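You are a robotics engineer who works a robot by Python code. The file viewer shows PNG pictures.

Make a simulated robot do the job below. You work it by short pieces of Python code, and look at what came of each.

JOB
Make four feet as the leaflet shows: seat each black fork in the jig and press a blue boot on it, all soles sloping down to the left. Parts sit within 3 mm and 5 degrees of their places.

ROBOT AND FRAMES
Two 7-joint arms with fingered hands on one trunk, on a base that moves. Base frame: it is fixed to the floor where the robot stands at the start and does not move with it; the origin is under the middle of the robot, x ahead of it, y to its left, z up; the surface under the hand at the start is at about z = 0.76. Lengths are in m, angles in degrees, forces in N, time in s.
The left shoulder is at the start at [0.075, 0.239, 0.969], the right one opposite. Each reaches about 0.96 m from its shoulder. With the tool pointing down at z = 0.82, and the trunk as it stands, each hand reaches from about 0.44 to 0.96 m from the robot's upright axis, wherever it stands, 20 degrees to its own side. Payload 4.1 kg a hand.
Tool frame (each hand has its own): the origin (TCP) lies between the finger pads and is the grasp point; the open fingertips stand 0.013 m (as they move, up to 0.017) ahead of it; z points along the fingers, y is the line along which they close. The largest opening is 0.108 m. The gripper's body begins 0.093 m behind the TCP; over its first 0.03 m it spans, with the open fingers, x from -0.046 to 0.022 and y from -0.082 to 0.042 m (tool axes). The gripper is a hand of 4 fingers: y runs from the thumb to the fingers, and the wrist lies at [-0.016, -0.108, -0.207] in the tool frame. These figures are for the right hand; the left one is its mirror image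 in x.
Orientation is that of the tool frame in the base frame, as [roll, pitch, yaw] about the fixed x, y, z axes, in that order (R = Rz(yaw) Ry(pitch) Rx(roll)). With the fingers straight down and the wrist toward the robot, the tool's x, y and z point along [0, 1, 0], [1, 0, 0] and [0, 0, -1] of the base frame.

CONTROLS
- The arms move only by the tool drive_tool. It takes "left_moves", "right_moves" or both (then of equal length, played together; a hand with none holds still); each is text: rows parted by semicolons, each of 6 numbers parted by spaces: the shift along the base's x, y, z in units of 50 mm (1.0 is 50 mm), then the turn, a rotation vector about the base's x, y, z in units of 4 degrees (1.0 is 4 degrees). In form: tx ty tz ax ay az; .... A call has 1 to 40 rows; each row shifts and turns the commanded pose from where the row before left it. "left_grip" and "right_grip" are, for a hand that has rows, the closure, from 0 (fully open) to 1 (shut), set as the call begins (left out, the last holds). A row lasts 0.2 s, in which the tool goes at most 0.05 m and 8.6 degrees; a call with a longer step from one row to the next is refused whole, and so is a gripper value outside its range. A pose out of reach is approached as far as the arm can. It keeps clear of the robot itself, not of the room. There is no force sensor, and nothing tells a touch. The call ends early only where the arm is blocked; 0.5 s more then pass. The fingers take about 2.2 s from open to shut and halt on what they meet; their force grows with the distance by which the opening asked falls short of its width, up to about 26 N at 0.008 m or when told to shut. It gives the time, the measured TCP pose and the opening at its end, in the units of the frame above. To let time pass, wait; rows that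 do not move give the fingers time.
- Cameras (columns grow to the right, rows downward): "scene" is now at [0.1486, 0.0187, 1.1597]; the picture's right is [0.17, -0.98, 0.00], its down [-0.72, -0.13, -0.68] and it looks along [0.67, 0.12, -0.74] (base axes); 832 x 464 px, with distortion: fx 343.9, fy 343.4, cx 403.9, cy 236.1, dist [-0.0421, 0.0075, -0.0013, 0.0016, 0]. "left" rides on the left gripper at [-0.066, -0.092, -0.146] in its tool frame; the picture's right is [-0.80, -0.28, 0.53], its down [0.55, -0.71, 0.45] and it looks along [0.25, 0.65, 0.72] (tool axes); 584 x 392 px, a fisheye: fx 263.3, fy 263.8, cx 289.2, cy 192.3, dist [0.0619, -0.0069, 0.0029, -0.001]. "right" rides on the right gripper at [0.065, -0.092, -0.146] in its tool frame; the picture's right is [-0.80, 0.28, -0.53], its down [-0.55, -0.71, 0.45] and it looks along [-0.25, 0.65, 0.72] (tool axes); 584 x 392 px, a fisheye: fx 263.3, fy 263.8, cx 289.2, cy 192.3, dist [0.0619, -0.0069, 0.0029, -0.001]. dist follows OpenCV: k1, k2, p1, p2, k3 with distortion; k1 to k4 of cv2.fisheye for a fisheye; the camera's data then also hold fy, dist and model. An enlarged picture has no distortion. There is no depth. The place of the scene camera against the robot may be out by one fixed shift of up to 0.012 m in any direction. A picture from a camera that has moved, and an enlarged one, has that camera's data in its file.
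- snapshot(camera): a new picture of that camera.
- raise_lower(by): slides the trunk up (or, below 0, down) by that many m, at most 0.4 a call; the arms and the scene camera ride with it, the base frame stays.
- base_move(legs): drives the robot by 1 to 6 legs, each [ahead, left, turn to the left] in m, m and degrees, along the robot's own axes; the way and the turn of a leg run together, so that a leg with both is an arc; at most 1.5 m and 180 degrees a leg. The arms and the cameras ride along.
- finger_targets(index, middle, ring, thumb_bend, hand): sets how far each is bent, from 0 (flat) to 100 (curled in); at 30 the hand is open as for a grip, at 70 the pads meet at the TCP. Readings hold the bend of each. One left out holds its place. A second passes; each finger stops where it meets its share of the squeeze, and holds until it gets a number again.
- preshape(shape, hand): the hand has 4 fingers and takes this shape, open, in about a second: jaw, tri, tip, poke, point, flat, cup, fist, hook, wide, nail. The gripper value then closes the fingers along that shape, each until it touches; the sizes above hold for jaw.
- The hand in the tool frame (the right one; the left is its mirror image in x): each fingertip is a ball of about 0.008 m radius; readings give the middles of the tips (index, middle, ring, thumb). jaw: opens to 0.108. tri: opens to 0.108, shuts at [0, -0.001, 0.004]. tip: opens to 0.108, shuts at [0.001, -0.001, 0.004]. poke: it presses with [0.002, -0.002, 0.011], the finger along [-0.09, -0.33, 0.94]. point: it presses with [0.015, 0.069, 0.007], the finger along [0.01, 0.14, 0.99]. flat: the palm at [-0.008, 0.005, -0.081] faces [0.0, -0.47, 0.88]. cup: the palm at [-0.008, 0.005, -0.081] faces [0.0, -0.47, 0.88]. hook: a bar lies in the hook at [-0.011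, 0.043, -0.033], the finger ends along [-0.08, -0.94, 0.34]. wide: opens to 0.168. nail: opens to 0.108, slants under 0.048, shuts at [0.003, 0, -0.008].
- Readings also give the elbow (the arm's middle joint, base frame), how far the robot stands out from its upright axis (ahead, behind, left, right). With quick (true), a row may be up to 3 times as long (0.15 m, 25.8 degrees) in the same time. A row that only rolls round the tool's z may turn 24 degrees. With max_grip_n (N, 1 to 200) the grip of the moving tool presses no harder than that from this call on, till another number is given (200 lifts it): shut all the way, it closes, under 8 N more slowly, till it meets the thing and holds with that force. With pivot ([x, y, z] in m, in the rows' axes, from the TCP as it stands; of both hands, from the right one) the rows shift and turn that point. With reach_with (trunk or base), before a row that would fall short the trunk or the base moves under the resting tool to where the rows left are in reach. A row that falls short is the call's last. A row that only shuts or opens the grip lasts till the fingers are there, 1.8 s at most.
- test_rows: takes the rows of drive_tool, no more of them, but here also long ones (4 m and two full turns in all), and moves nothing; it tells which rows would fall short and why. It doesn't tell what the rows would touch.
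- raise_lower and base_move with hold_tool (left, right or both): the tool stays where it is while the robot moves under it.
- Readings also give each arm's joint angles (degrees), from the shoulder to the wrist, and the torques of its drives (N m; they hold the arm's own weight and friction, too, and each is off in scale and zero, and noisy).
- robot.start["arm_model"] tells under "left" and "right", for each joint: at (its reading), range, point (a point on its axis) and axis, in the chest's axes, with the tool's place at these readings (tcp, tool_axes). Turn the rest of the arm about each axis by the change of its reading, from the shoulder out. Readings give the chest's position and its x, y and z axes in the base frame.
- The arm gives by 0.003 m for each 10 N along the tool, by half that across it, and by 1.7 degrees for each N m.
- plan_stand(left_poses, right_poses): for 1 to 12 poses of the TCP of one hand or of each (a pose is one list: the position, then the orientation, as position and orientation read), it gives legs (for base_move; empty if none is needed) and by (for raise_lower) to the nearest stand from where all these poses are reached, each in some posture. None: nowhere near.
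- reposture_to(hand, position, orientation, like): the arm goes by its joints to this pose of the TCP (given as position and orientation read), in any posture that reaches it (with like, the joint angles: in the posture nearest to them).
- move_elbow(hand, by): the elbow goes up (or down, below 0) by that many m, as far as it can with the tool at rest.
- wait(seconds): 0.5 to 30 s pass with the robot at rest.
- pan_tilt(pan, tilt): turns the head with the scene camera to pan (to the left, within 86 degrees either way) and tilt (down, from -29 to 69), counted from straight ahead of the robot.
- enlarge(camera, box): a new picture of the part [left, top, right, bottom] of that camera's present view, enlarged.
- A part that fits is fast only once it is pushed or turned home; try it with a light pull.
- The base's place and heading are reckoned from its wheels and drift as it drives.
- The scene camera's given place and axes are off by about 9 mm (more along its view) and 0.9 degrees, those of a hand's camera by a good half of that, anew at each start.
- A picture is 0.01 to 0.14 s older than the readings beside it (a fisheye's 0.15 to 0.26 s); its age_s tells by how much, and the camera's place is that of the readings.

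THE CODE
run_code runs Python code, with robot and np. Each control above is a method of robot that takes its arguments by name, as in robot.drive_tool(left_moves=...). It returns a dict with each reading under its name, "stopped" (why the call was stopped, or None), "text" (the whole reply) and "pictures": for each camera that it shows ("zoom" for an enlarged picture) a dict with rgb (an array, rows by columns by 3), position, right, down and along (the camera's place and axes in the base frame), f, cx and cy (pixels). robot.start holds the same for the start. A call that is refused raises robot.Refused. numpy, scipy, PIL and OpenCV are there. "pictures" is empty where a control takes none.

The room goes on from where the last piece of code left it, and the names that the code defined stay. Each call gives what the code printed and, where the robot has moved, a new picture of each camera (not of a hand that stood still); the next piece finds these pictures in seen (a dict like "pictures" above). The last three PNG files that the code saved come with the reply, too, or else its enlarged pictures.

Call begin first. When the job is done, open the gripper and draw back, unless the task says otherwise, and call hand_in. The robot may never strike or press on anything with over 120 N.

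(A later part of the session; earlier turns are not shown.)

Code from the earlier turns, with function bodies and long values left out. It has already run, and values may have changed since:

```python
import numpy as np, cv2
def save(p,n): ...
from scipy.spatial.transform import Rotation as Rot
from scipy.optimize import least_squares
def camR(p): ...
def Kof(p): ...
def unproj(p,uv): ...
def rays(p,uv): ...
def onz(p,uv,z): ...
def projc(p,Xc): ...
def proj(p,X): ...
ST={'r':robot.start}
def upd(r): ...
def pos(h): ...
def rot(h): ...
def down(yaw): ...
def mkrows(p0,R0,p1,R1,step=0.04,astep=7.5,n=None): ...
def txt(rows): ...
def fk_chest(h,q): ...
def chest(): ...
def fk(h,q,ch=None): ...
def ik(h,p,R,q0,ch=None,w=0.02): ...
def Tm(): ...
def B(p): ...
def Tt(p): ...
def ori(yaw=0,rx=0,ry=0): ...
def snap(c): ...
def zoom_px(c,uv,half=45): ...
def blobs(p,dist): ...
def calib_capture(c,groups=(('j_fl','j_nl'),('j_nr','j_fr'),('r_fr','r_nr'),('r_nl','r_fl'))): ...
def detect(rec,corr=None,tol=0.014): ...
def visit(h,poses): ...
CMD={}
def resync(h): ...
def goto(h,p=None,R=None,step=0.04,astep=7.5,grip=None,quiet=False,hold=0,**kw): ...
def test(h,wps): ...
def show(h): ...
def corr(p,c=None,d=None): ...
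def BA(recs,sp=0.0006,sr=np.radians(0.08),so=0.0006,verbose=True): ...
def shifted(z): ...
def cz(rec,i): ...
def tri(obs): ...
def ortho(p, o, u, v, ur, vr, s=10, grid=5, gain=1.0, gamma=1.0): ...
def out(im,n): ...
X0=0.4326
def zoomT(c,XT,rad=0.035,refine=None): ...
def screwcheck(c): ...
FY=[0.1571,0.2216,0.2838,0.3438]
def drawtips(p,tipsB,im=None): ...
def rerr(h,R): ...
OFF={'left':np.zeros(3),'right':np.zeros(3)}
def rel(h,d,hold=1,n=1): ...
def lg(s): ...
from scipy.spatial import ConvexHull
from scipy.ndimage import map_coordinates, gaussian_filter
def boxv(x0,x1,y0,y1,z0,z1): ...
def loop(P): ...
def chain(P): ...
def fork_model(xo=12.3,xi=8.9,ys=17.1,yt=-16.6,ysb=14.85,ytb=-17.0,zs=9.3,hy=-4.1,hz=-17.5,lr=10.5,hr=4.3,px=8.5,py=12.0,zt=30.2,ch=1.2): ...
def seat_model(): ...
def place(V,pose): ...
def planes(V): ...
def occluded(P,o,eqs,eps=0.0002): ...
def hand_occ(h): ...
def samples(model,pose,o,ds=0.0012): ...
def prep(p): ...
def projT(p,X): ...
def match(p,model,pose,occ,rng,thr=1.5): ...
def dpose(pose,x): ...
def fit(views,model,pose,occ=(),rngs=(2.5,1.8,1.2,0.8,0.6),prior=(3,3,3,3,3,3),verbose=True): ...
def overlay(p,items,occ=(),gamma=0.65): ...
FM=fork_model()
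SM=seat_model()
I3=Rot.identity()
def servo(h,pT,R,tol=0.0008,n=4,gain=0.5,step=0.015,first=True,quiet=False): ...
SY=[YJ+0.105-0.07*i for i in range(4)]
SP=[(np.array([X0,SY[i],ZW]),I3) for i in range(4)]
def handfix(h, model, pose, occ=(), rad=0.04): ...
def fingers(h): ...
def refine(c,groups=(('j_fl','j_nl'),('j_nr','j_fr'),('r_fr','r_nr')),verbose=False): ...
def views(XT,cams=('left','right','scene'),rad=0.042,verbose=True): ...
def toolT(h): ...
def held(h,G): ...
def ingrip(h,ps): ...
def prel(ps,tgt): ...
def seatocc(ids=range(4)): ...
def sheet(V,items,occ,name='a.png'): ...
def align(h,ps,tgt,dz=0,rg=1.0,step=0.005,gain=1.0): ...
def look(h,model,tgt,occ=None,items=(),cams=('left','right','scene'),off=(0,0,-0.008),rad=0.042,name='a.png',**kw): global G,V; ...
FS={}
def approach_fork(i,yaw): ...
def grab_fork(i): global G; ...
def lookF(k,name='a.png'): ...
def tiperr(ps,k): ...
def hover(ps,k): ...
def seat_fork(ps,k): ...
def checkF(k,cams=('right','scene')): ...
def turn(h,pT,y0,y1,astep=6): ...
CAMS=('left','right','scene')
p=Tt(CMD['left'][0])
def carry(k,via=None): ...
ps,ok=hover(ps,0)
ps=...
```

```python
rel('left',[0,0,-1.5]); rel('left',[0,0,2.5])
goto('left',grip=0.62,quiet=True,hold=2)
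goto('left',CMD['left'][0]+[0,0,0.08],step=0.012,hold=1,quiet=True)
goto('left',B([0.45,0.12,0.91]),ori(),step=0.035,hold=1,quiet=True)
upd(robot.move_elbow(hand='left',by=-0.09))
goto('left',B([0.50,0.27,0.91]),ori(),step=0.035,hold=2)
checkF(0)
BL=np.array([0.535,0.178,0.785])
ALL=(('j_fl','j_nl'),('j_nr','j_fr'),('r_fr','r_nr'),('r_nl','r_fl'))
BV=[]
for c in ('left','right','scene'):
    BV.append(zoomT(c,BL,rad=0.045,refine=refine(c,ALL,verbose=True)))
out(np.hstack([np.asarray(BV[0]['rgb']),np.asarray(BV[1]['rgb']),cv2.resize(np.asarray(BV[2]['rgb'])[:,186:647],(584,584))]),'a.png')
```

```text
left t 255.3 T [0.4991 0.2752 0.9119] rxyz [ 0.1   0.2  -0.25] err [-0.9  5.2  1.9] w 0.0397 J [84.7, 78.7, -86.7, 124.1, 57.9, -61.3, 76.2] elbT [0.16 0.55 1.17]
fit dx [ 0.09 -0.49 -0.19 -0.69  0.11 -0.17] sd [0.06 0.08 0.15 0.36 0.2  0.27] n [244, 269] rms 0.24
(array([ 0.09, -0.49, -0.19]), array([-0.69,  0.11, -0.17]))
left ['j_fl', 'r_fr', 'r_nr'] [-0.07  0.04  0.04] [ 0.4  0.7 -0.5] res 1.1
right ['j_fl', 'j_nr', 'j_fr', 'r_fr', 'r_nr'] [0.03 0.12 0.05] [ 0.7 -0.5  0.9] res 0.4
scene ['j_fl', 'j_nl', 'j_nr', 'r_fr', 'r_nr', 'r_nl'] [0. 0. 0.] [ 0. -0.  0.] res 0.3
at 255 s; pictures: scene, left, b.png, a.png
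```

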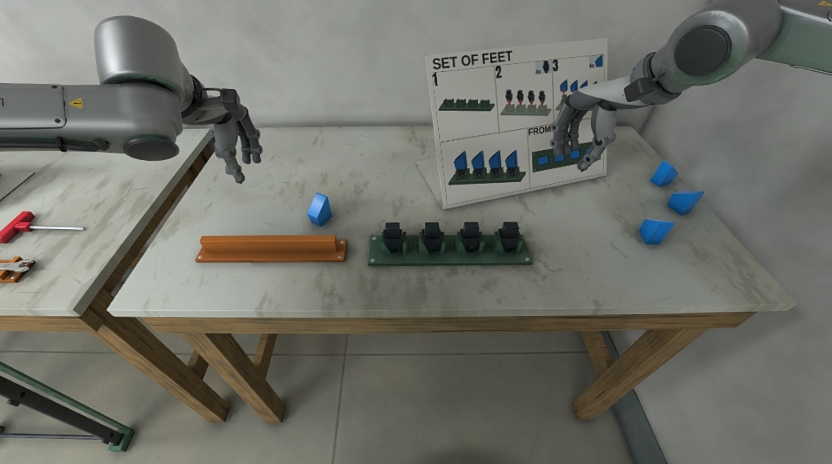

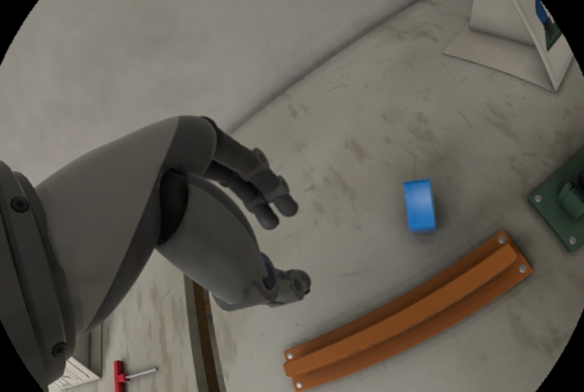

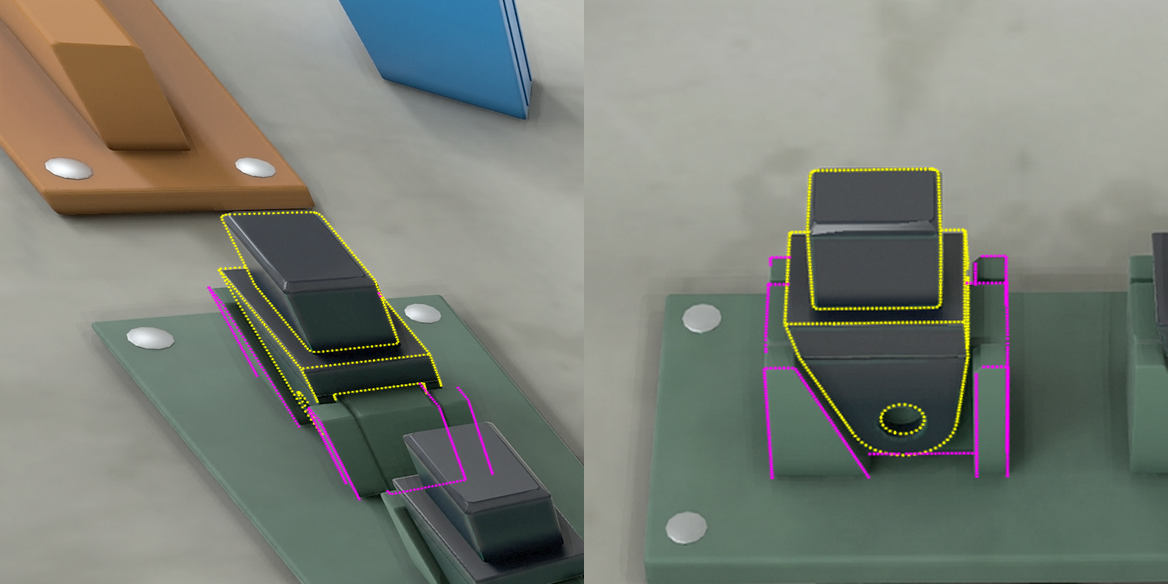

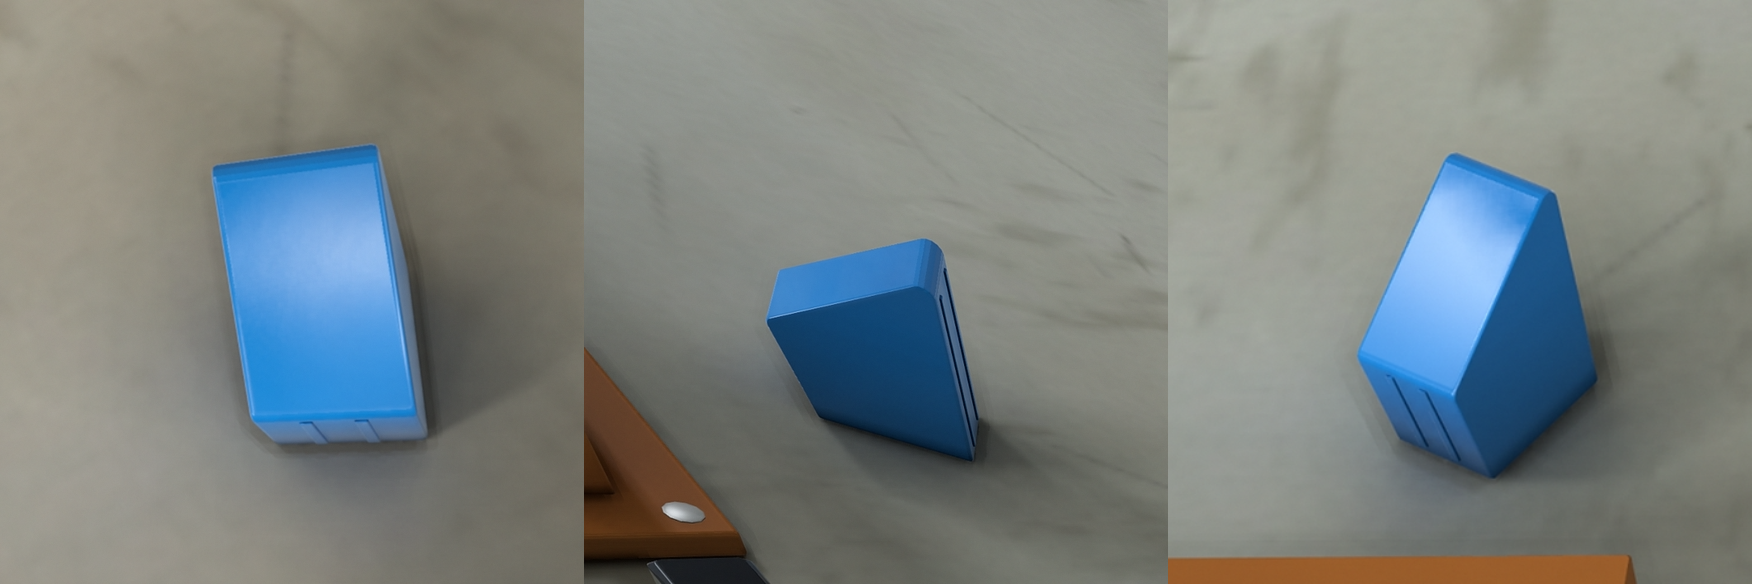

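```python
resync('left')
for p,yw in (([0.50,0.36,0.89],-20),([0.50,0.12,0.90],10)):
    goto('left',B(p),ori(yw),step=0.035,hold=2,quiet=True); upd(robot.wait(seconds=0.5))
    BV.append(zoomT('left',BL,rad=0.045,refine=refine('left',ALL,verbose=True)))
def bluemask(p):
    im=gaussian_filter(np.asarray(p['rgb']).astype(np.float32),(0.6,0.6,0))
    return (im[...,2]-im[...,0])/(im[...,2]+im[...,0]+20)
def contour(p,near=None,th=0.17,stride=3):
    m=bluemask(p); M=cv2.resize(m,None,fx=2,fy=2,interpolation=cv2.INTER_LINEAR)
    cs,_=cv2.findContours((M>th).astype(np.uint8),cv2.RETR_EXTERNAL,cv2.CHAIN_APPROX_NONE)
    cs=[c for c in cs if cv2.contourArea(c)>3000]
    if near is not None: cs=[max(cs,key=lambda c:cv2.pointPolygonTest(c,(float(near[0]*2),float(near[1]*2)),True))]
    q=np.vstack([c[::stride*2,0,:] for c in cs])/2-0.25; H,W=m.shape
    return q[(q[:,0]>2)&(q[:,0]<W-3)&(q[:,1]>2)&(q[:,1]<H-3)]
def boot_verts(tx=12.3,b=17,yl=20,zl=28,rl=1.5,yh=-15,zh=52,rh=3,txt=None,ch=0.6):
    pr=[(b-ch,0),(b,ch),(-b+ch,0),(-b,ch)]
    pr+=[(yl-rl+rl*np.cos(t),zl+rl*np.sin(t)) for t in np.linspace(-.2,1.1,4)]+[(yh+rh*np.cos(t),zh-rh+rh*np.sin(t)) for t in np.linspace(0.8,3.2,7)]
    pr=np.array(pr); c=pr.mean(0); inn=c+(pr-c)*(1-ch/22)
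    txt=tx if txt is None else txt; T=lambda z: tx+(txt-tx)*z/50
    return np.array([(s*(T(z)-ch),y,z) for s in(-1,1) for y,z in pr]+[(s*T(z),y,z) for s in(-1,1) for y,z in inn])/1000
def sdist(p,V,q):
    uv=projT(p,V); eq=ConvexHull(uv).equations; sc=p['f']/np.dot(B(V.mean(0))-p['position'],p['along'])/1000
    return (q@eq[:,:2].T+eq[:,2]).max(1)/sc
Q=[contour(p,projT(p,BL)[0]) for p in BV]
def yawR(a): return Rot.from_euler('z',a,degrees=True)
names=['tx','b','yl','zl','rl','yh','zh','rh','txt']; x0=np.array([535,178,760,60,12.3,17,20,28,1.5,-15,52,3,12.3])
def f(x):
    V=place(boot_verts(**dict(zip(names,x[4:]))),(x[:3]/1000,yawR(x[3])))
    return np.concatenate([sdist(p,V,q) for p,q in zip(BV,Q)]+[[(x[8]-1.5)*2,(x[2]-759.7)*3]])
s=least_squares(f,x0,loss='soft_l1',f_scale=0.3); print(s.x[:4],dict(zip(names,s.x[4:].round(2))),np.sqrt(np.mean(s.fun**2)))
def drawhull(p,Vs,im=None,col=(255,255,0)):
    im=np.asarray(p['rgb']).astype(np.uint8).copy() if im is None else im
    for V in Vs:
        uv=projT(p,V); h=ConvexHull(uv).vertices; cv2.polylines(im,[np.round(uv[h]*16).astype(np.int32)],True,col,1,cv2.LINE_AA,4)
    return im
def sq(im): return im if im.shape[0]==584 else cv2.resize(im[:,186:647],(584,584),interpolation=cv2.INTER_CUBIC)
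V_=place(boot_verts(**dict(zip(names,s.x[4:]))),(s.x[:3]/1000,yawR(s.x[3])))
out(np.hstack([sq(drawhull(p,[V_]))[:,100:484] for p in BV]),'a.png')
```

```text
left ['j_fl', 'j_nl', 'r_fr', 'r_nr', 'r_nl', 'r_fl'] [0.06 0.08 0.1 ] [-0.4  0.1 -0.9] res 0.8
left ['j_fl', 'j_nl', 'r_fr', 'r_nr'] [ 0.04 -0.01  0.05] [-0.3  0.1  0.4] res 0.9
[523.6648 172.1771 760.1197  59.9397] {'tx': np.float64(12.95), 'b': np.float64(18.29), 'yl': np.float64(23.8), 'zl': np.float64(28.11), 'rl': np.float64(2.92), 'yh': np.float64(-14.45), 'zh': np.float64(57.17), 'rh': np.float64(2.57), 'txt': np.float64(13.5)} 3.113616561206018
at 259 s; pictures: scene, left, a.png
```

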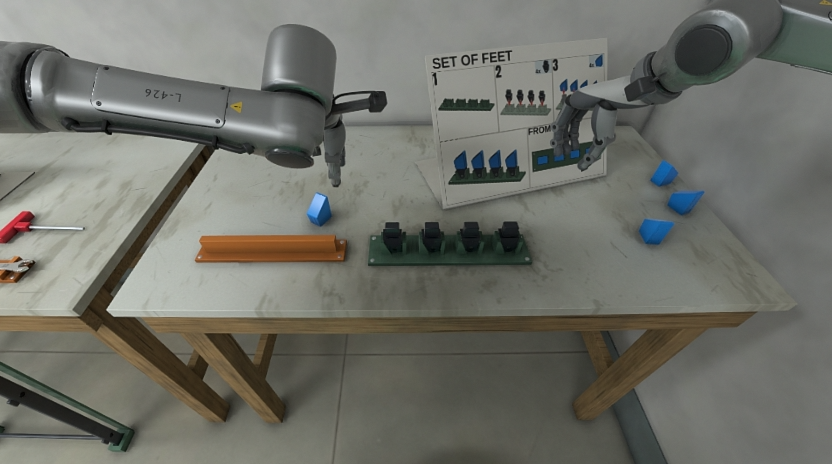

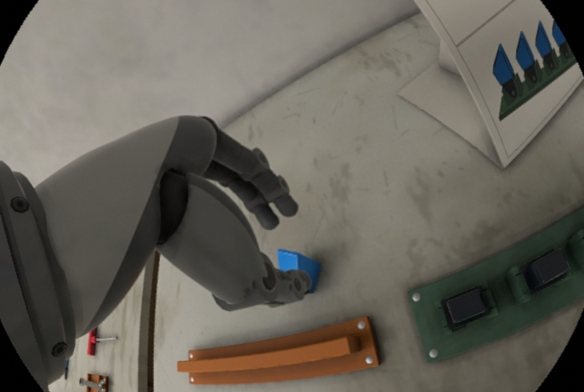

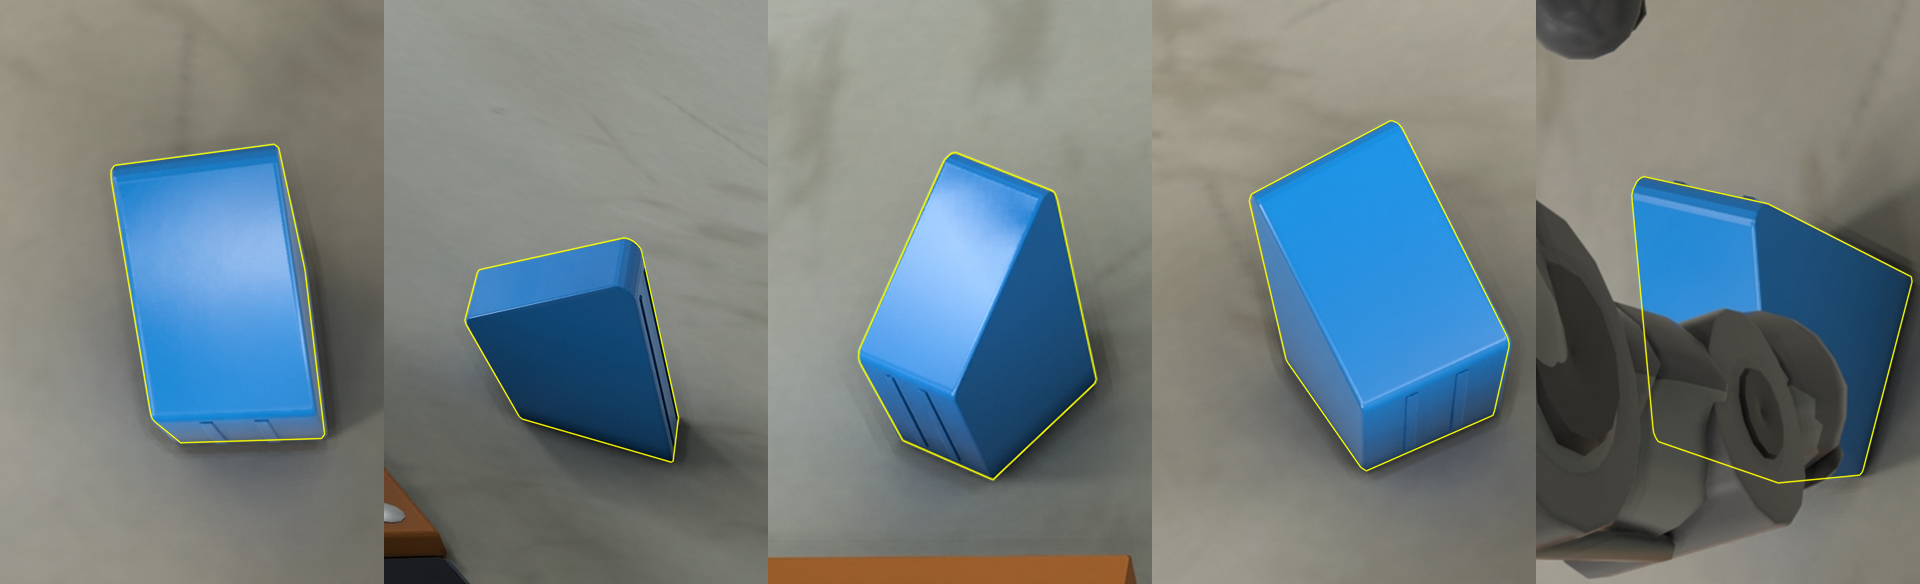

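```python
Q2=[q[np.abs(sdist(p,V_,q))<1.0] for p,q in zip(BV,Q)]
def f(x):
    V=place(boot_verts(**dict(zip(names,x[4:]))),(x[:3]/1000,yawR(x[3])))
    return np.concatenate([sdist(p,V,q) for p,q in zip(BV,Q2)]+[[(x[8]-2)*2,(x[2]-759.7)*3,(x[4]-x[12])*10]])
s=least_squares(f,s.x,loss='cauchy',f_scale=0.3); BP=dict(zip(names,s.x[4:].round(2))); print(s.x[:4],BP,np.sqrt(np.mean(s.fun**2)))
BVt=boot_verts(**BP); BM={'E':[],'C':[BVt],'S':[BVt]}
BLp=(s.x[:3]/1000,yawR(s.x[3])); yb=s.x[3]
print(test('left',[(B(BLp[0]+[0,0,0.13]),ori(yb)),(B(BLp[0]+[0,0,0.03]),ori(yb))])[:300])
goto('left',B(BLp[0]+[0,0,0.13]),ori(yb),grip=0.45,step=0.03,astep=6,hold=1)
```

```text
[523.6163 172.1662 760.1974  60.0373] {'tx': np.float64(13.11), 'b': np.float64(18.31), 'yl': np.float64(23.75), 'zl': np.float64(27.69), 'rl': np.float64(3.91), 'yh': np.float64(-14.45), 'zh': np.float64(57.08), 'rh': np.float64(2.65), 'txt': np.float64(13.5)} 0.28027922982027176
every row is in reach
left fingertips at the last pose, as now bent (base frame): [[0.478, 0.328, 0.783], [0.46, 0.333, 0.784], [0.434, 0.303, 0.848], [0.453, 0.276, 0.785]]
left t 261.8 T [0.5242 0.1687 0.8899] rxyz [ 0.1   0.1  59.95] err [ 0.6 -3.4 -0.3] w 0.0577 J [92.3, 47.6, -88.8, 107.7, 71.8, -102.6, 138.1] elbT [0.29 0.39 1.15]
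at 262 s; pictures: scene, left
```

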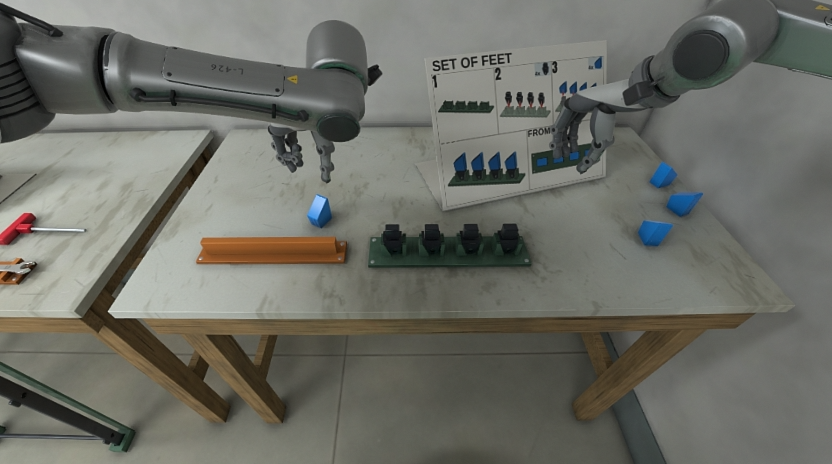

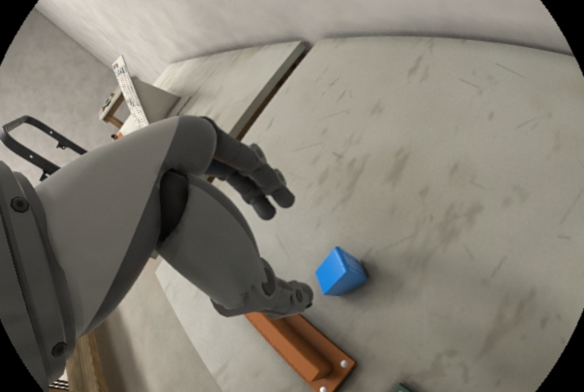

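```python
def fitboot(views,pose,occ=(),prior=(4,4,4,4,4,4),verbose=True,th=0.17):
    eq=[planes(o) for o in occ]; x=np.zeros(6); prior=np.array(prior,float); Qs=[]
    for p in views:
        try: q=contour(p,None,th=th,stride=4)
        except Exception: q=np.zeros((0,2))
        if len(q) and eq:
            d=Tt(rays(p,q)); o=Tt(p['position']); L=np.linalg.norm(pose[0]+pose[1].apply([0,0,0.025])-o)
            q=q[~occluded(o+d*L,o,eq)]
        Qs.append(q)
    for gate,fs in ((8,2),(3,0.8),(1.5,0.35),(0.9,0.25)):
        V=place(BVt,dpose(pose,x)); Q=[q[np.abs(sdist(p,V,q))<gate] if len(q) else q for p,q in zip(views,Qs)]
        def f(x):
            V=place(BVt,dpose(pose,x)); return np.concatenate([sdist(p,V,q) for p,q in zip(views,Q) if len(q)]+[x/prior*0.5])
        s=least_squares(f,x,loss='cauchy',f_scale=fs,x_scale=1); x=s.x
    sd=np.sqrt(np.diag(np.linalg.inv(s.jac.T@s.jac)))*0.6
    if verbose: print('boot dx',x.round(2),'sd',sd.round(2),'n',[len(q) for q in Q],'rms',np.sqrt(np.mean(s.fun**2)).round(2))
    return dpose(pose,x)
OFF['left']=CMD['left'][0]-pos('left')
servo('left',BLp[0]+[0,0,0.07],ori(yb),tol=0.0015,n=2)
servo('left',BLp[0]+[0,0,0.027],ori(yb),step=0.01)
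z=zoomT('left',BLp[0]+[0,0,0.025],rad=0.05)
ps=fitboot([z],BLp,hand_occ('left'),prior=(1,1,0.3,0.1,0.1,0.3)); print('hand rel boot',(BLp[1].inv().apply(Tt(pos('left'))-ps[0])*1000).round(1))
out(drawhull(z,[place(BVt,ps)]),'a.png')
```

```text
left at [0.5247 0.1725 0.8289] err [ 1.1  0.4 -1.3] [ 0.01  0.22 -0.19] off [-0.9  2.5  0.9] w 0.0577 J [88.3, 45.9, -92.2, 107.0, 67.3, -99.1, 140.4]
left at [0.5242 0.1716 0.7873] err [ 0.5 -0.5  0.1] [-0.04  0.14 -0.19] off [-2.2  2.3  1.5] w 0.0577 J [84.4, 43.7, -94.3, 105.1, 63.1, -96.8, 142.1]
boot dx [-1.63 -0.73  1.08 -8.77  7.97  1.73] sd [0.21 0.38 0.69 1.54 0.58 0.84] n [136] rms 4.99
hand rel boot [ 1.3 -1.8 26. ]
at 266 s; pictures: scene, left, a.png
```

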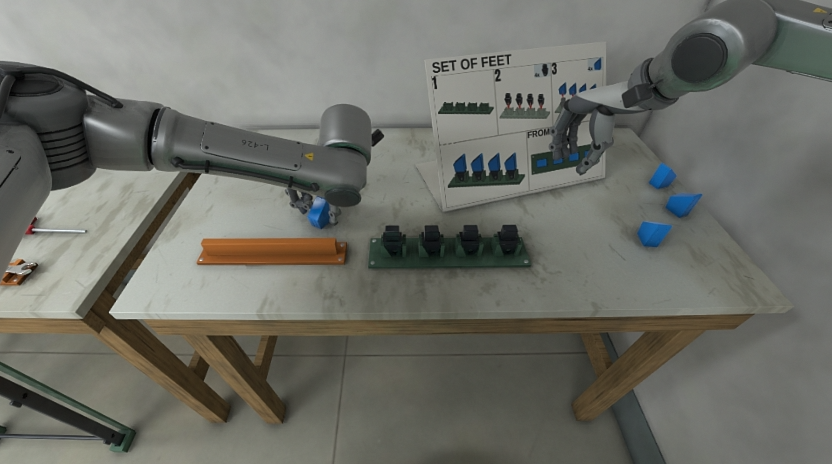

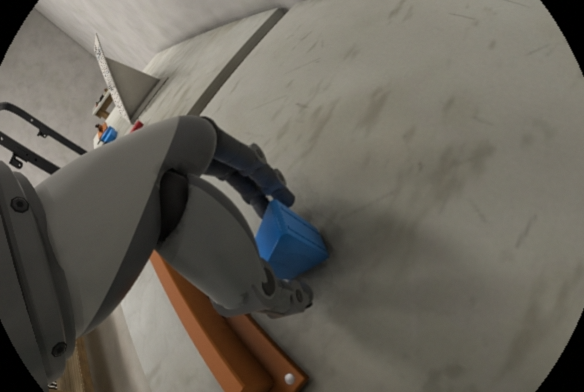

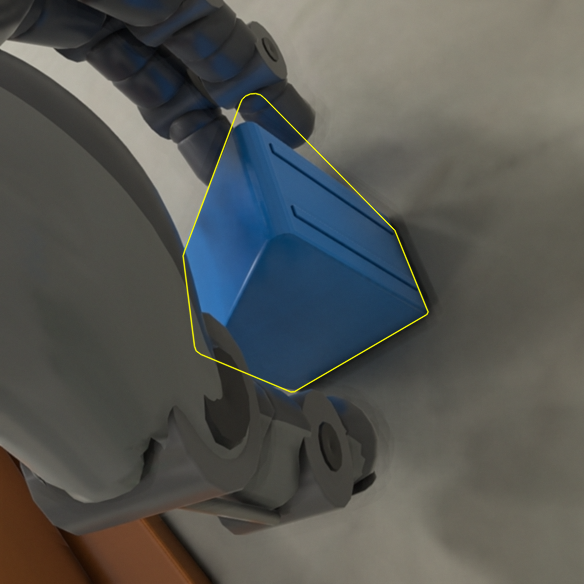

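```python
def fit(views,model,pose,occ=(),rngs=(2.5,1.8,1.2,0.8,0.6),prior=(3,3,3,3,3,3),verbose=True):
    occ=[planes(o) for o in occ]; x=np.zeros(6); prior=np.array(prior,float)
    for rng in rngs:
        M=[m for m in (match(p,model,dpose(pose,x),occ,rng) for p in views) if m is not None and len(m['P'])]
        def f(x):
            ps=dpose(pose,x); return np.concatenate([((projT(m['p'],place(m['P'],ps))-m['q'])*m['n']).sum(1)/m['sc']*m['w']/0.25 for m in M]+[np.tile(x/prior*2/10,100)])
        s=least_squares(f,x,loss='cauchy',f_scale=max(1,rng*1.3),x_scale=1); x=s.x
    ps=dpose(pose,x); sd=np.sqrt(np.diag(np.linalg.inv(s.jac.T@s.jac)))*2.5
    if verbose: print('fit dx',x.round(2),'sd',sd.round(2),'n',[len(m['P']) for m in M],'rms',round(float(np.sqrt(np.mean(np.minimum(s.fun[:-600]**2,9)))*0.25),2))
    return ps
# refine the boot's size on edges of the table views
def bm(par):
    V=boot_verts(**par); return {'E':[],'C':[V],'S':[V]}
print(prel(fit(BV[:4],BM,BLp),BLp))
ps=fit([z],BM,BLp,hand_occ('left'),prior=(1,1,0.5,0.2,0.2,0.3)); print('hand rel boot',(BLp[1].inv().apply(Tt(pos('left'))-ps[0])*1000).round(1))
out(overlay(z,[(BM,ps)],hand_occ('left')),'a.png')
```

```text
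fit dx [-0.03 -0.06 -0.07 -0.1   0.02 -0.2 ] sd [0.08 0.08 0.07 0.16 0.15 0.21] n [183, 182, 184, 173] rms 0.19
(array([-0.03, -0.06, -0.07]), array([-0.1 ,  0.02, -0.2 ]))
fit dx [-0.48  0.28  1.62 -0.11  0.11  0.06] sd [0.13 0.32 0.43 0.24 0.2  0.33] n [151] rms 0.16
hand rel boot [-0.2 -1.3 25.5]
at 266 s; pictures: a.png
```

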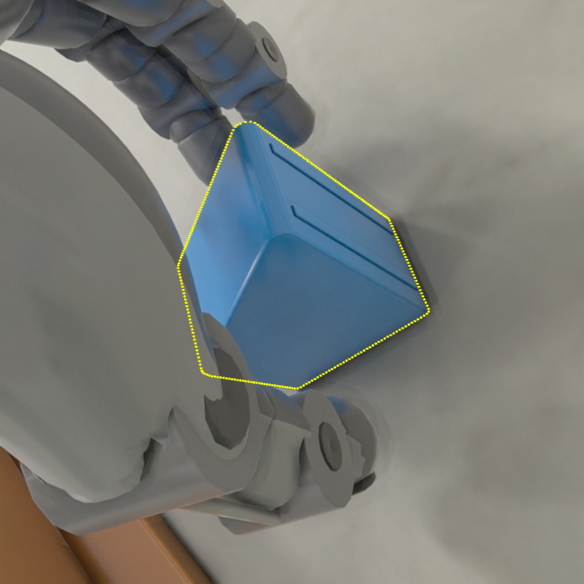

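```python
rel('left',BLp[1].apply([0.3,0.8,0.5]))
G=ingrip('left',BLp)
goto('left',grip=0.66,quiet=True); goto('left',grip=1.0,max_grip_n=12,quiet=True,hold=1); fingers('left')
goto('left',grip=1.0,max_grip_n=200,quiet=True,hold=2); fingers('left')
goto('left',CMD['left'][0]+[0,0,0.03],step=0.006,quiet=True); goto('left',CMD['left'][0]+[0,0,0.12],step=0.02,hold=1); fingers('left')
cam=np.array([0.005,0.0,1.265])
for p in ([0.48,0.25,1.25],[0.5,0.3,1.15],[0.45,0.38,1.25]):
  for o in ((0,-50,0),(-40,-55,0),(-60,-50,20),(-90,-60,20),(-90,-40,40)):
    d=cam-p; d/=np.linalg.norm(d); zt=Tt(ori(*o).apply([0,0,1]))
    print(p,o,round(float(d@zt),2),test('left',[(B([0.5,0.2,1.0]),ori(o[0])),(B(p),ori(*o))]).split('\n')[0][:130])
```

```text
left w 0.0254 bend [62.0, 62.0, 97.0, 61.0] tips [[-9.4, 18.4, 3.6], [8.9, 19.2, 5.0], [27.2, -7.0, -62.4], [1.1, -19.5, 3.0]]
left w 0.0198 bend [63.0, 63.0, 100.0, 61.0] tips [[-9.4, 18.3, 3.5], [9.4, 17.8, 4.2], [27.0, -5.0, -70.7], [1.1, -19.5, 3.0]]
left t 273.5 T [0.5218 0.1734 0.9367] rxyz [-0.   -0.1  60.05] err [ 1.  -1.7 -2.5] w 0.02 J [98.0, 49.5, -90.0, 108.5, 76.6, -102.6, 137.2] elbT [0.29 0.39 1.2 ]
left w 0.02 bend [63.0, 63.0, 100.0, 61.0] tips [[-9.4, 18.3, 3.5], [9.4, 17.8, 4.2], [27.0, -5.0, -70.7], [1.1, -19.5, 3.0]]
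[0.48, 0.25, 1.25] (0, -50, 0) 0.34 every row is in reach
[0.48, 0.25, 1.25] (-40, -55, 0) 0.37 every row is in reach
[0.48, 0.25, 1.25] (-60, -50, 20) 0.53 every row is in reach
[0.48, 0.25, 1.25] (-90, -60, 20) 0.54 every row is in reach
[0.48, 0.25, 1.25] (-90, -40, 40) 0.72 every row is in reach
[0.5, 0.3, 1.15] (0, -50, 0) 0.26 every row is in reach
[0.5, 0.3, 1.15] (-40, -55, 0) 0.3 every row is in reach
[0.5, 0.3, 1.15] (-60, -50, 20) 0.46 every row is in reach
[0.5, 0.3, 1.15] (-90, -60, 20) 0.49 every row is in reach
[0.5, 0.3, 1.15] (-90, -40, 40) 0.63 every row is in reach
[0.45, 0.38, 1.25] (0, -50, 0) 0.48 every row is in reach
[0.45, 0.38, 1.25] (-40, -55, 0) 0.52 every row is in reach
[0.45, 0.38, 1.25] (-60, -50, 20) 0.65 every row is in reach
[0.45, 0.38, 1.25] (-90, -60, 20) 0.68 every row is in reach
[0.45, 0.38, 1.25] (-90, -40, 40) 0.78 every row is in reach
at 274 s; pictures: scene, left
```

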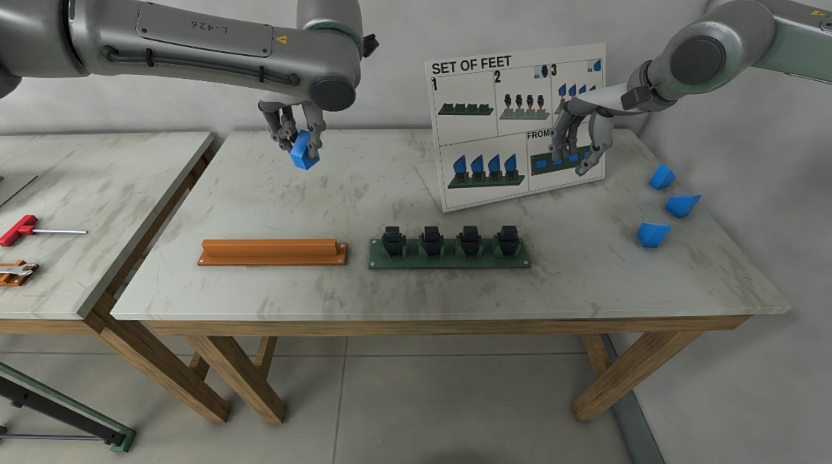

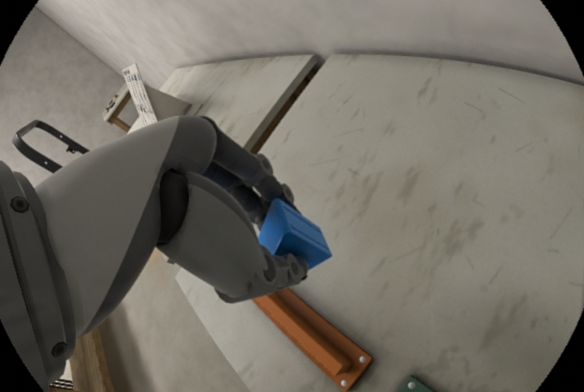

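```python
wp=[(B([0.5,0.2,1.0]),ori(0)),(B([0.49,0.22,1.06]),ori(-80)),(B([0.47,0.22,1.09]),ori(-90,-45,55))]
t=test('left',wp); print(t[:200])
if t.startswith('every'):
    for p,R in wp: goto('left',p,R,step=0.025,astep=5,hold=1)
    upd(robot.wait(seconds=0.5))
    ps=held('left',G); zb=zoomT('scene',ps[0]+ps[1].apply([0,0,0.015]),rad=0.04); zl=zoomT('left',ps[0]+ps[1].apply([0,0,0.025]),rad=0.05)
    ps=fit([zl],BM,ps,hand_occ('left'),prior=(2,2,2,2,2,2)); G=ingrip('left',ps); print(G[0]*1000,(down(0)*G[1]).as_rotvec(degrees=True))
    out(overlay(zb,[(BM,ps)]),'a.png'); out(overlay(zl,[(BM,ps)]),'b.png')
```

```text
every row is in reach
left fingertips at the last pose, as now bent (base frame): [[0.404, 0.321, 1.102], [0.415, 0.324, 1.086], [0.435, 0.401, 1.093], [0.383, 0.343, 1.078]]
left t 276.8 T [0.5028 0.1992 0.9991] rxyz [-0.   -0.1  -0.25] err [ 2.8 -0.8 -0.9] w 0.0199 J [96.6, 71.2, -83.8, 122.5, 68.6, -71.1, 78.9] elbT [0.2  0.5  1.21]
left t 280.7 T [0.4915 0.2172 1.0597] rxyz [  0.2   -0.3  -80.25] err [ 1.5 -2.8 -0.3] w 0.0202 J [92.1, 70.9, -64.7, 94.7, 126.6, -72.7, -33.3] elbT [0.2 0.5 1.2]
left t 284.2 T [0.4716 0.2166 1.0891] rxyz [-63.58 -23.84 -50.43] err [ 1.6 -3.4 -0.9] w 0.0208 J [59.2, 59.8, -24.7, 76.2, 151.2, -80.6, -6.0] elbT [0.21 0.51 1.03]
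fit dx [-1.04  0.65 -2.14  0.21 -0.24 -0.83] sd [0.22 0.86 0.38 0.61 0.49 1.04] n [125] rms 0.11
[-0.0119 -0.8989 27.7052] [-0.145   0.7016 -0.1974]
at 285 s; pictures: scene, left, a.png, b.png
```

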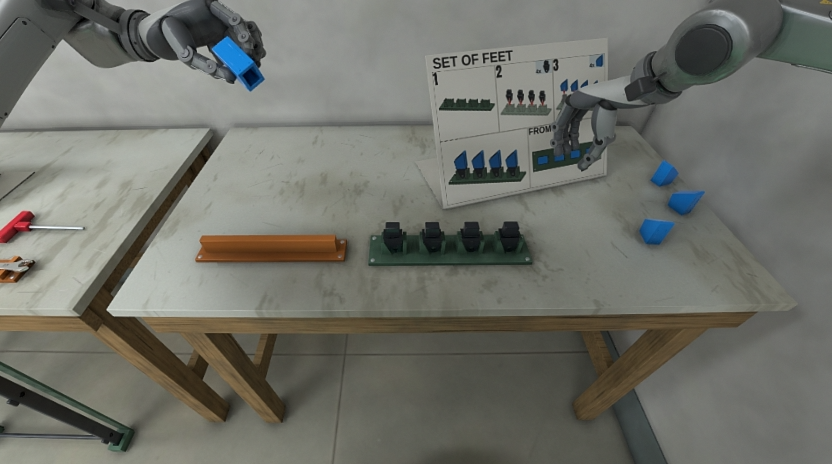

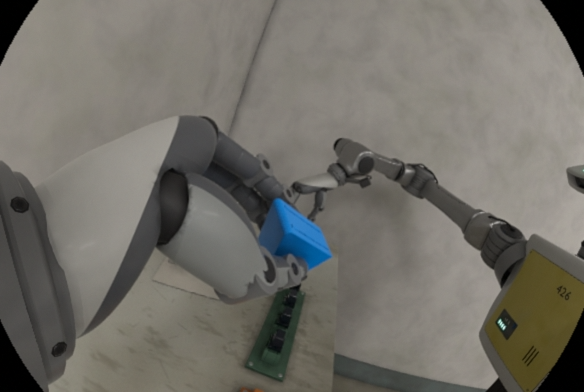

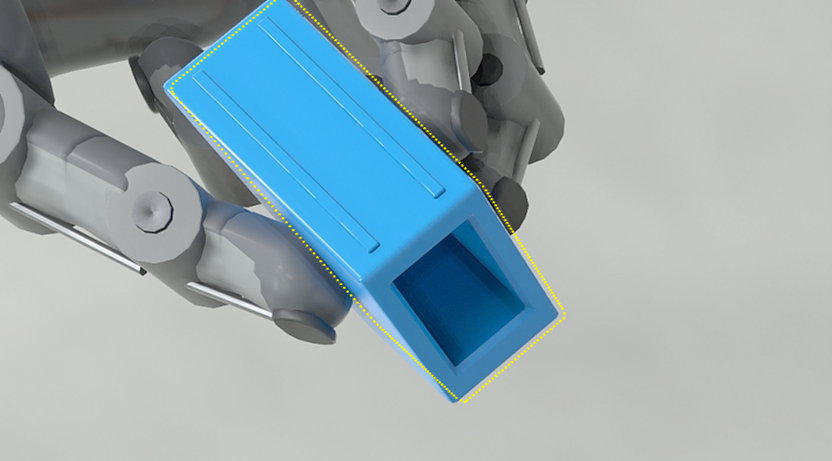

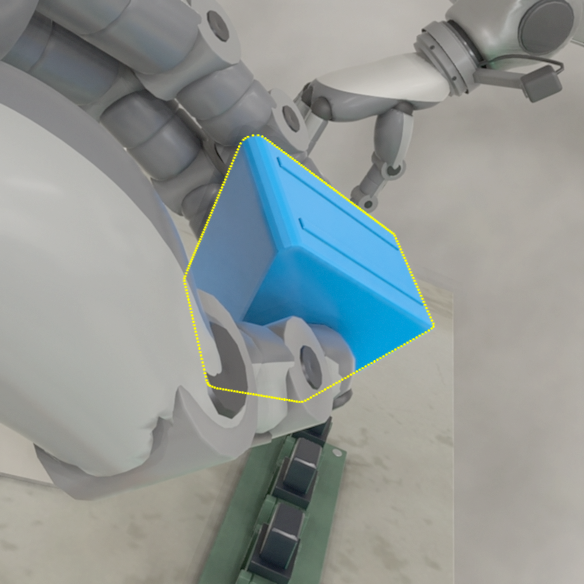

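```python
ps2=fit([zb],BM,ps,[],prior=(3,3,3,1,1,1))
out(ortho(zb,ps2[0],ps2[1].apply([0,1,0]),ps2[1].apply([1,0,0]),(-25,25),(-18,18),s=16,gain=1.3),'a.png')
for p,R in wp[1::-1]: goto('left',p,R,step=0.025,astep=5,hold=1)
goto('left',B([X0,SY[0],0.92]),ori(),step=0.025,hold=1)
```

```text
fit dx [-0.11  1.17  0.17  0.36  0.54  0.81] sd [1.81 0.66 0.84 0.55 0.64 0.59] n [172] rms 0.15
left t 288.2 T [0.4919 0.2181 1.0585] rxyz [  0.1   -0.1  -79.95] err [ 1.9 -1.9 -1.5] w 0.0208 J [72.9, 60.6, -31.9, 95.8, 110.3, -90.0, -23.5] elbT [0.23 0.49 1.1 ]
left t 292.1 T [0.5016 0.1989 0.9989] rxyz [0.2  0.   0.05] err [ 1.6 -1.1 -1.1] w 0.0208 J [70.9, 61.0, -47.9, 121.3, 61.6, -93.6, 69.8] elbT [0.23 0.49 1.08]
left t 294.6 T [0.4348 0.0216 0.9184] rxyz [0.1  0.   0.05] err [ 2.2 -0.1 -1.6] w 0.0207 J [76.2, 40.1, -63.9, 127.1, 51.0, -102.5, 94.8] elbT [0.3  0.37 1.05]
at 295 s; pictures: scene, left, a.png
```

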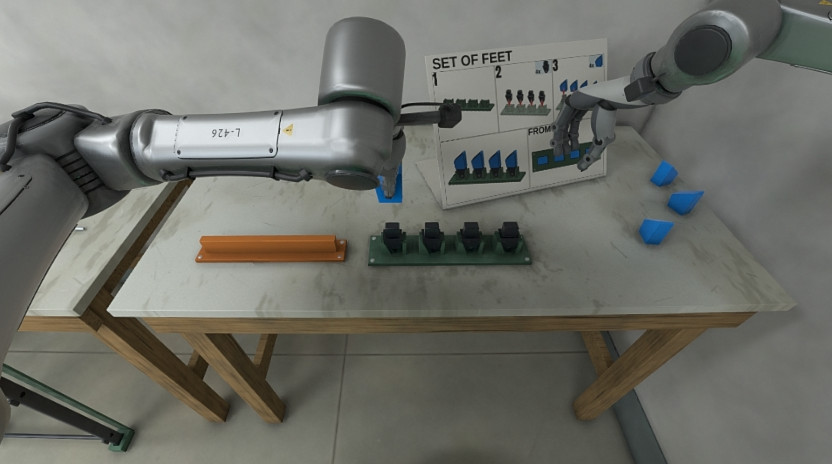

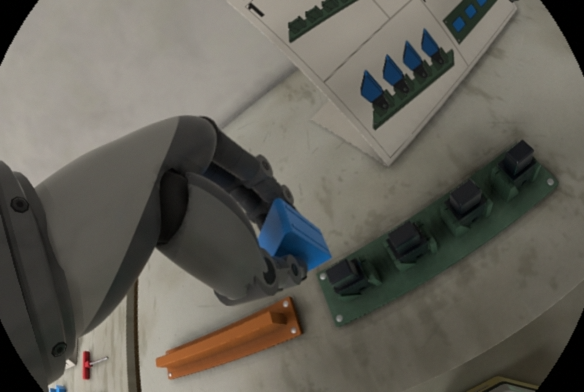

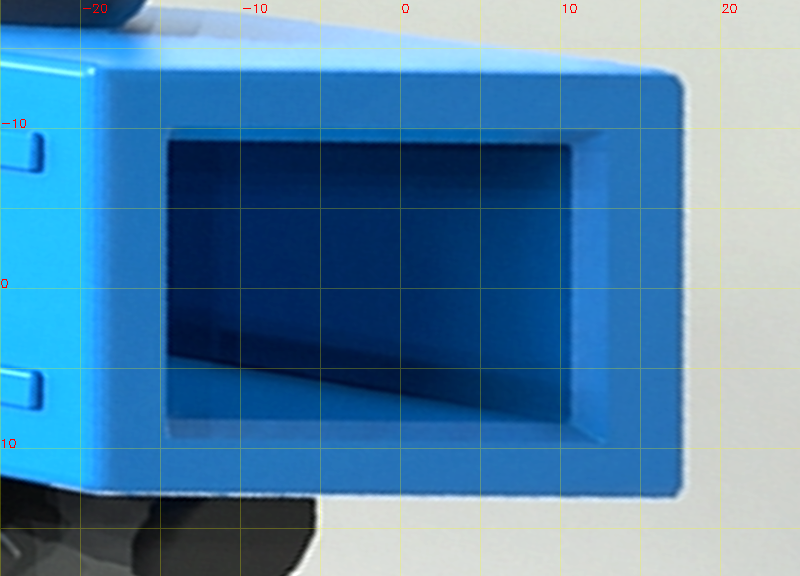

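```python
upd(robot.move_elbow(hand='left',by=0.15)); show('left')
ZS=0.8089
FS={k:(np.array([X0,SY[k]-0.0003,0.7996]),I3) for k in range(4)}
BT=[(np.array([X0,SY[k]-0.0003,ZS]),I3) for k in range(4)]
BS={}
def envocc(skip=None): return seatocc()+[place(c,ps) for ps in FS.values() for c in FM['C'][:3]]+[place(BVt,ps) for j,ps in BS.items() if j!=skip]
def lookB(h,k,name='a.png',cams=None,**kw):
    return look(h,BM,BT[k],occ=envocc(k),items=[(FM,FS[k])],cams=cams or CAMS,off=(0,0,0.018),rad=0.052,name=name,**kw)
OFF['left']=CMD['left'][0]-pos('left')
servo('left',[X0+0.0008,SY[0],0.84+0.0277],ori(),tol=0.002,n=2)
ps=lookB('left',0)
```

```text
left t 295.9 T [0.436  0.0217 0.9187] rxyz [0.1  0.1  0.05] err [ 3.4 -0.  -1.3] w 0.0207 J [99.4, 47.7, -91.3, 128.3, 58.7, -79.7, 108.6] elbT [0.29 0.37 1.2 ]
left at [0.432  0.0206 0.8669] err [-1.4 -1.2 -0.8] [0.1  0.1  0.05] off [-2.1  0.7  0.7] w 0.0207 J [95.0, 45.5, -95.0, 128.0, 51.6, -79.1, 111.7]
fit dx [0.13 0.06 0.32 1.   0.91 0.33] sd [0.14 0.1  0.12 0.22 0.27 0.43] n [127, 164, 87] rms 0.24
rel (array([-1.45, -0.77, 30.62]), array([0.95, 1.72, 0.18])) G [ 0.1 -0.8 27.4] [0.8 1.6 0.1] w 0.0207 hand err [ 0.6 -1.9 -1.5]
at 298 s; pictures: scene, left, a.png
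```

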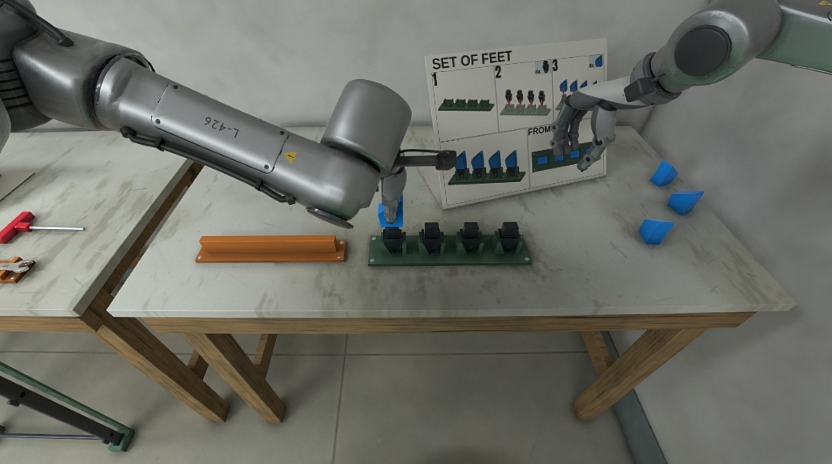

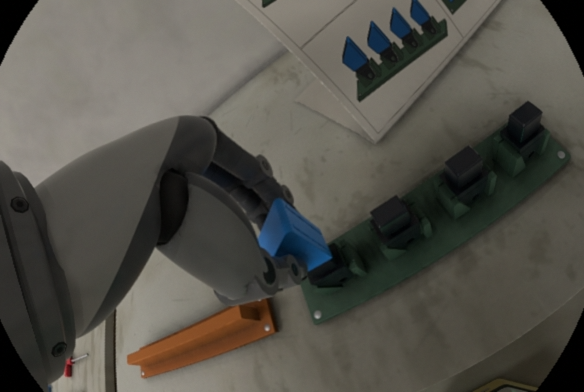

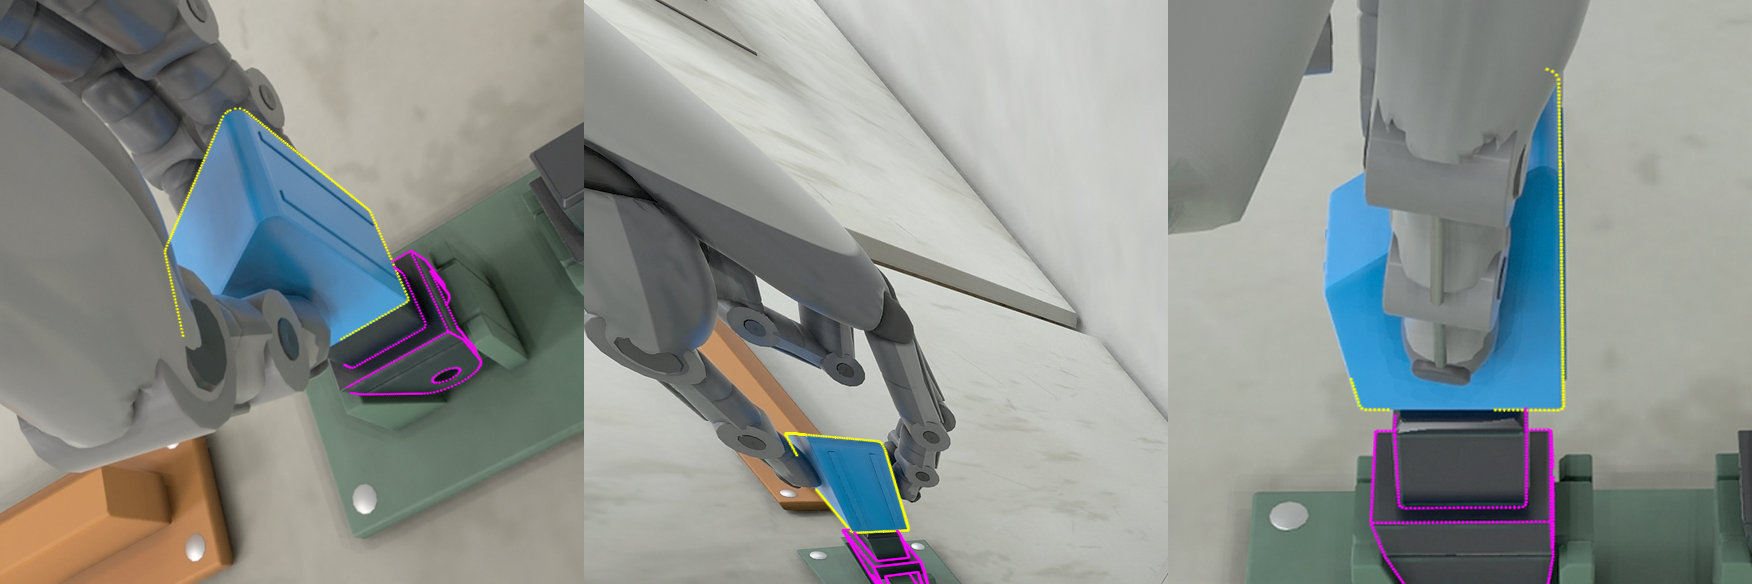

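```python
goto('right',B([0.475,-0.20,0.94]),ori(24),step=0.02,hold=1)
align('left',ps,BT[0],dz=0.024,rg=0.9,step=0.003); ps=lookB('left',0)
e,a=prel(ps,BT[0])
if np.abs(e[:2]).max()>0.8:
    align('left',ps,BT[0],dz=0.023,rg=0.6,gain=0.6); ps=lookB('left',0)
align('left',ps,BT[0],dz=0.014,rg=0.5,step=0.002,gain=0.5); ps=lookB('left',0,'b.png'); print(ST['r']['left_joint torques'])
```

```text
right t 300.8 T [ 0.4743 -0.2017  0.9403] rxyz [ 0.2  -0.1  23.95] err [-0.7 -1.7  0.3] w 0.0336 J [80.5, 72.3, -67.2, 103.2, -97.0, 59.2, -151.7] elbT [ 0.18 -0.53  1.15]
fit dx [-2.   -0.13 -0.11 -0.46 -0.27 -0.04] sd [0.15 0.11 0.14 0.2  0.27 0.32] n [126, 159, 83] rms 0.21
rel (array([-1.11, -1.07, 25.  ]), array([-0.52, -0.25, -0.14])) G [-0.1 -2.8 27.4] [0.4 1.3 0.1] w 0.0207 hand err [ 1.5 -2.8 -0.5]
fit dx [-0.04  0.39  0.33 -0.29 -0.01  0.03] sd [0.14 0.14 0.15 0.24 0.25 0.34] n [126, 161, 85] rms 0.21
rel (array([ 0.38,  0.42, 23.13]), array([-0.2 , -0.16, -0.11])) G [ 0.3 -2.8 27.1] [0.1 1.3 0.1] w 0.0207 hand err [ 2.3 -2.5 -0.7]
fit dx [ 1.43 -0.64 -0.34  0.43 -0.07  0.6 ] sd [0.15 0.1  0.16 0.21 0.29 0.43] n [127, 162, 77] rms 0.16
rel (array([ 0.38, -0.14, 13.09]), array([ 0.23, -0.23,  0.49])) G [-0.3 -1.4 27.5] [0.5 1.3 0.7] w 0.0207 hand err [ 1.  -2.1 -1.2]
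[14.17, 5.31, 10.37, 0.52, -1.32, -0.17, -0.01]
at 305 s; pictures: scene, right, left, a.png, b.png
```

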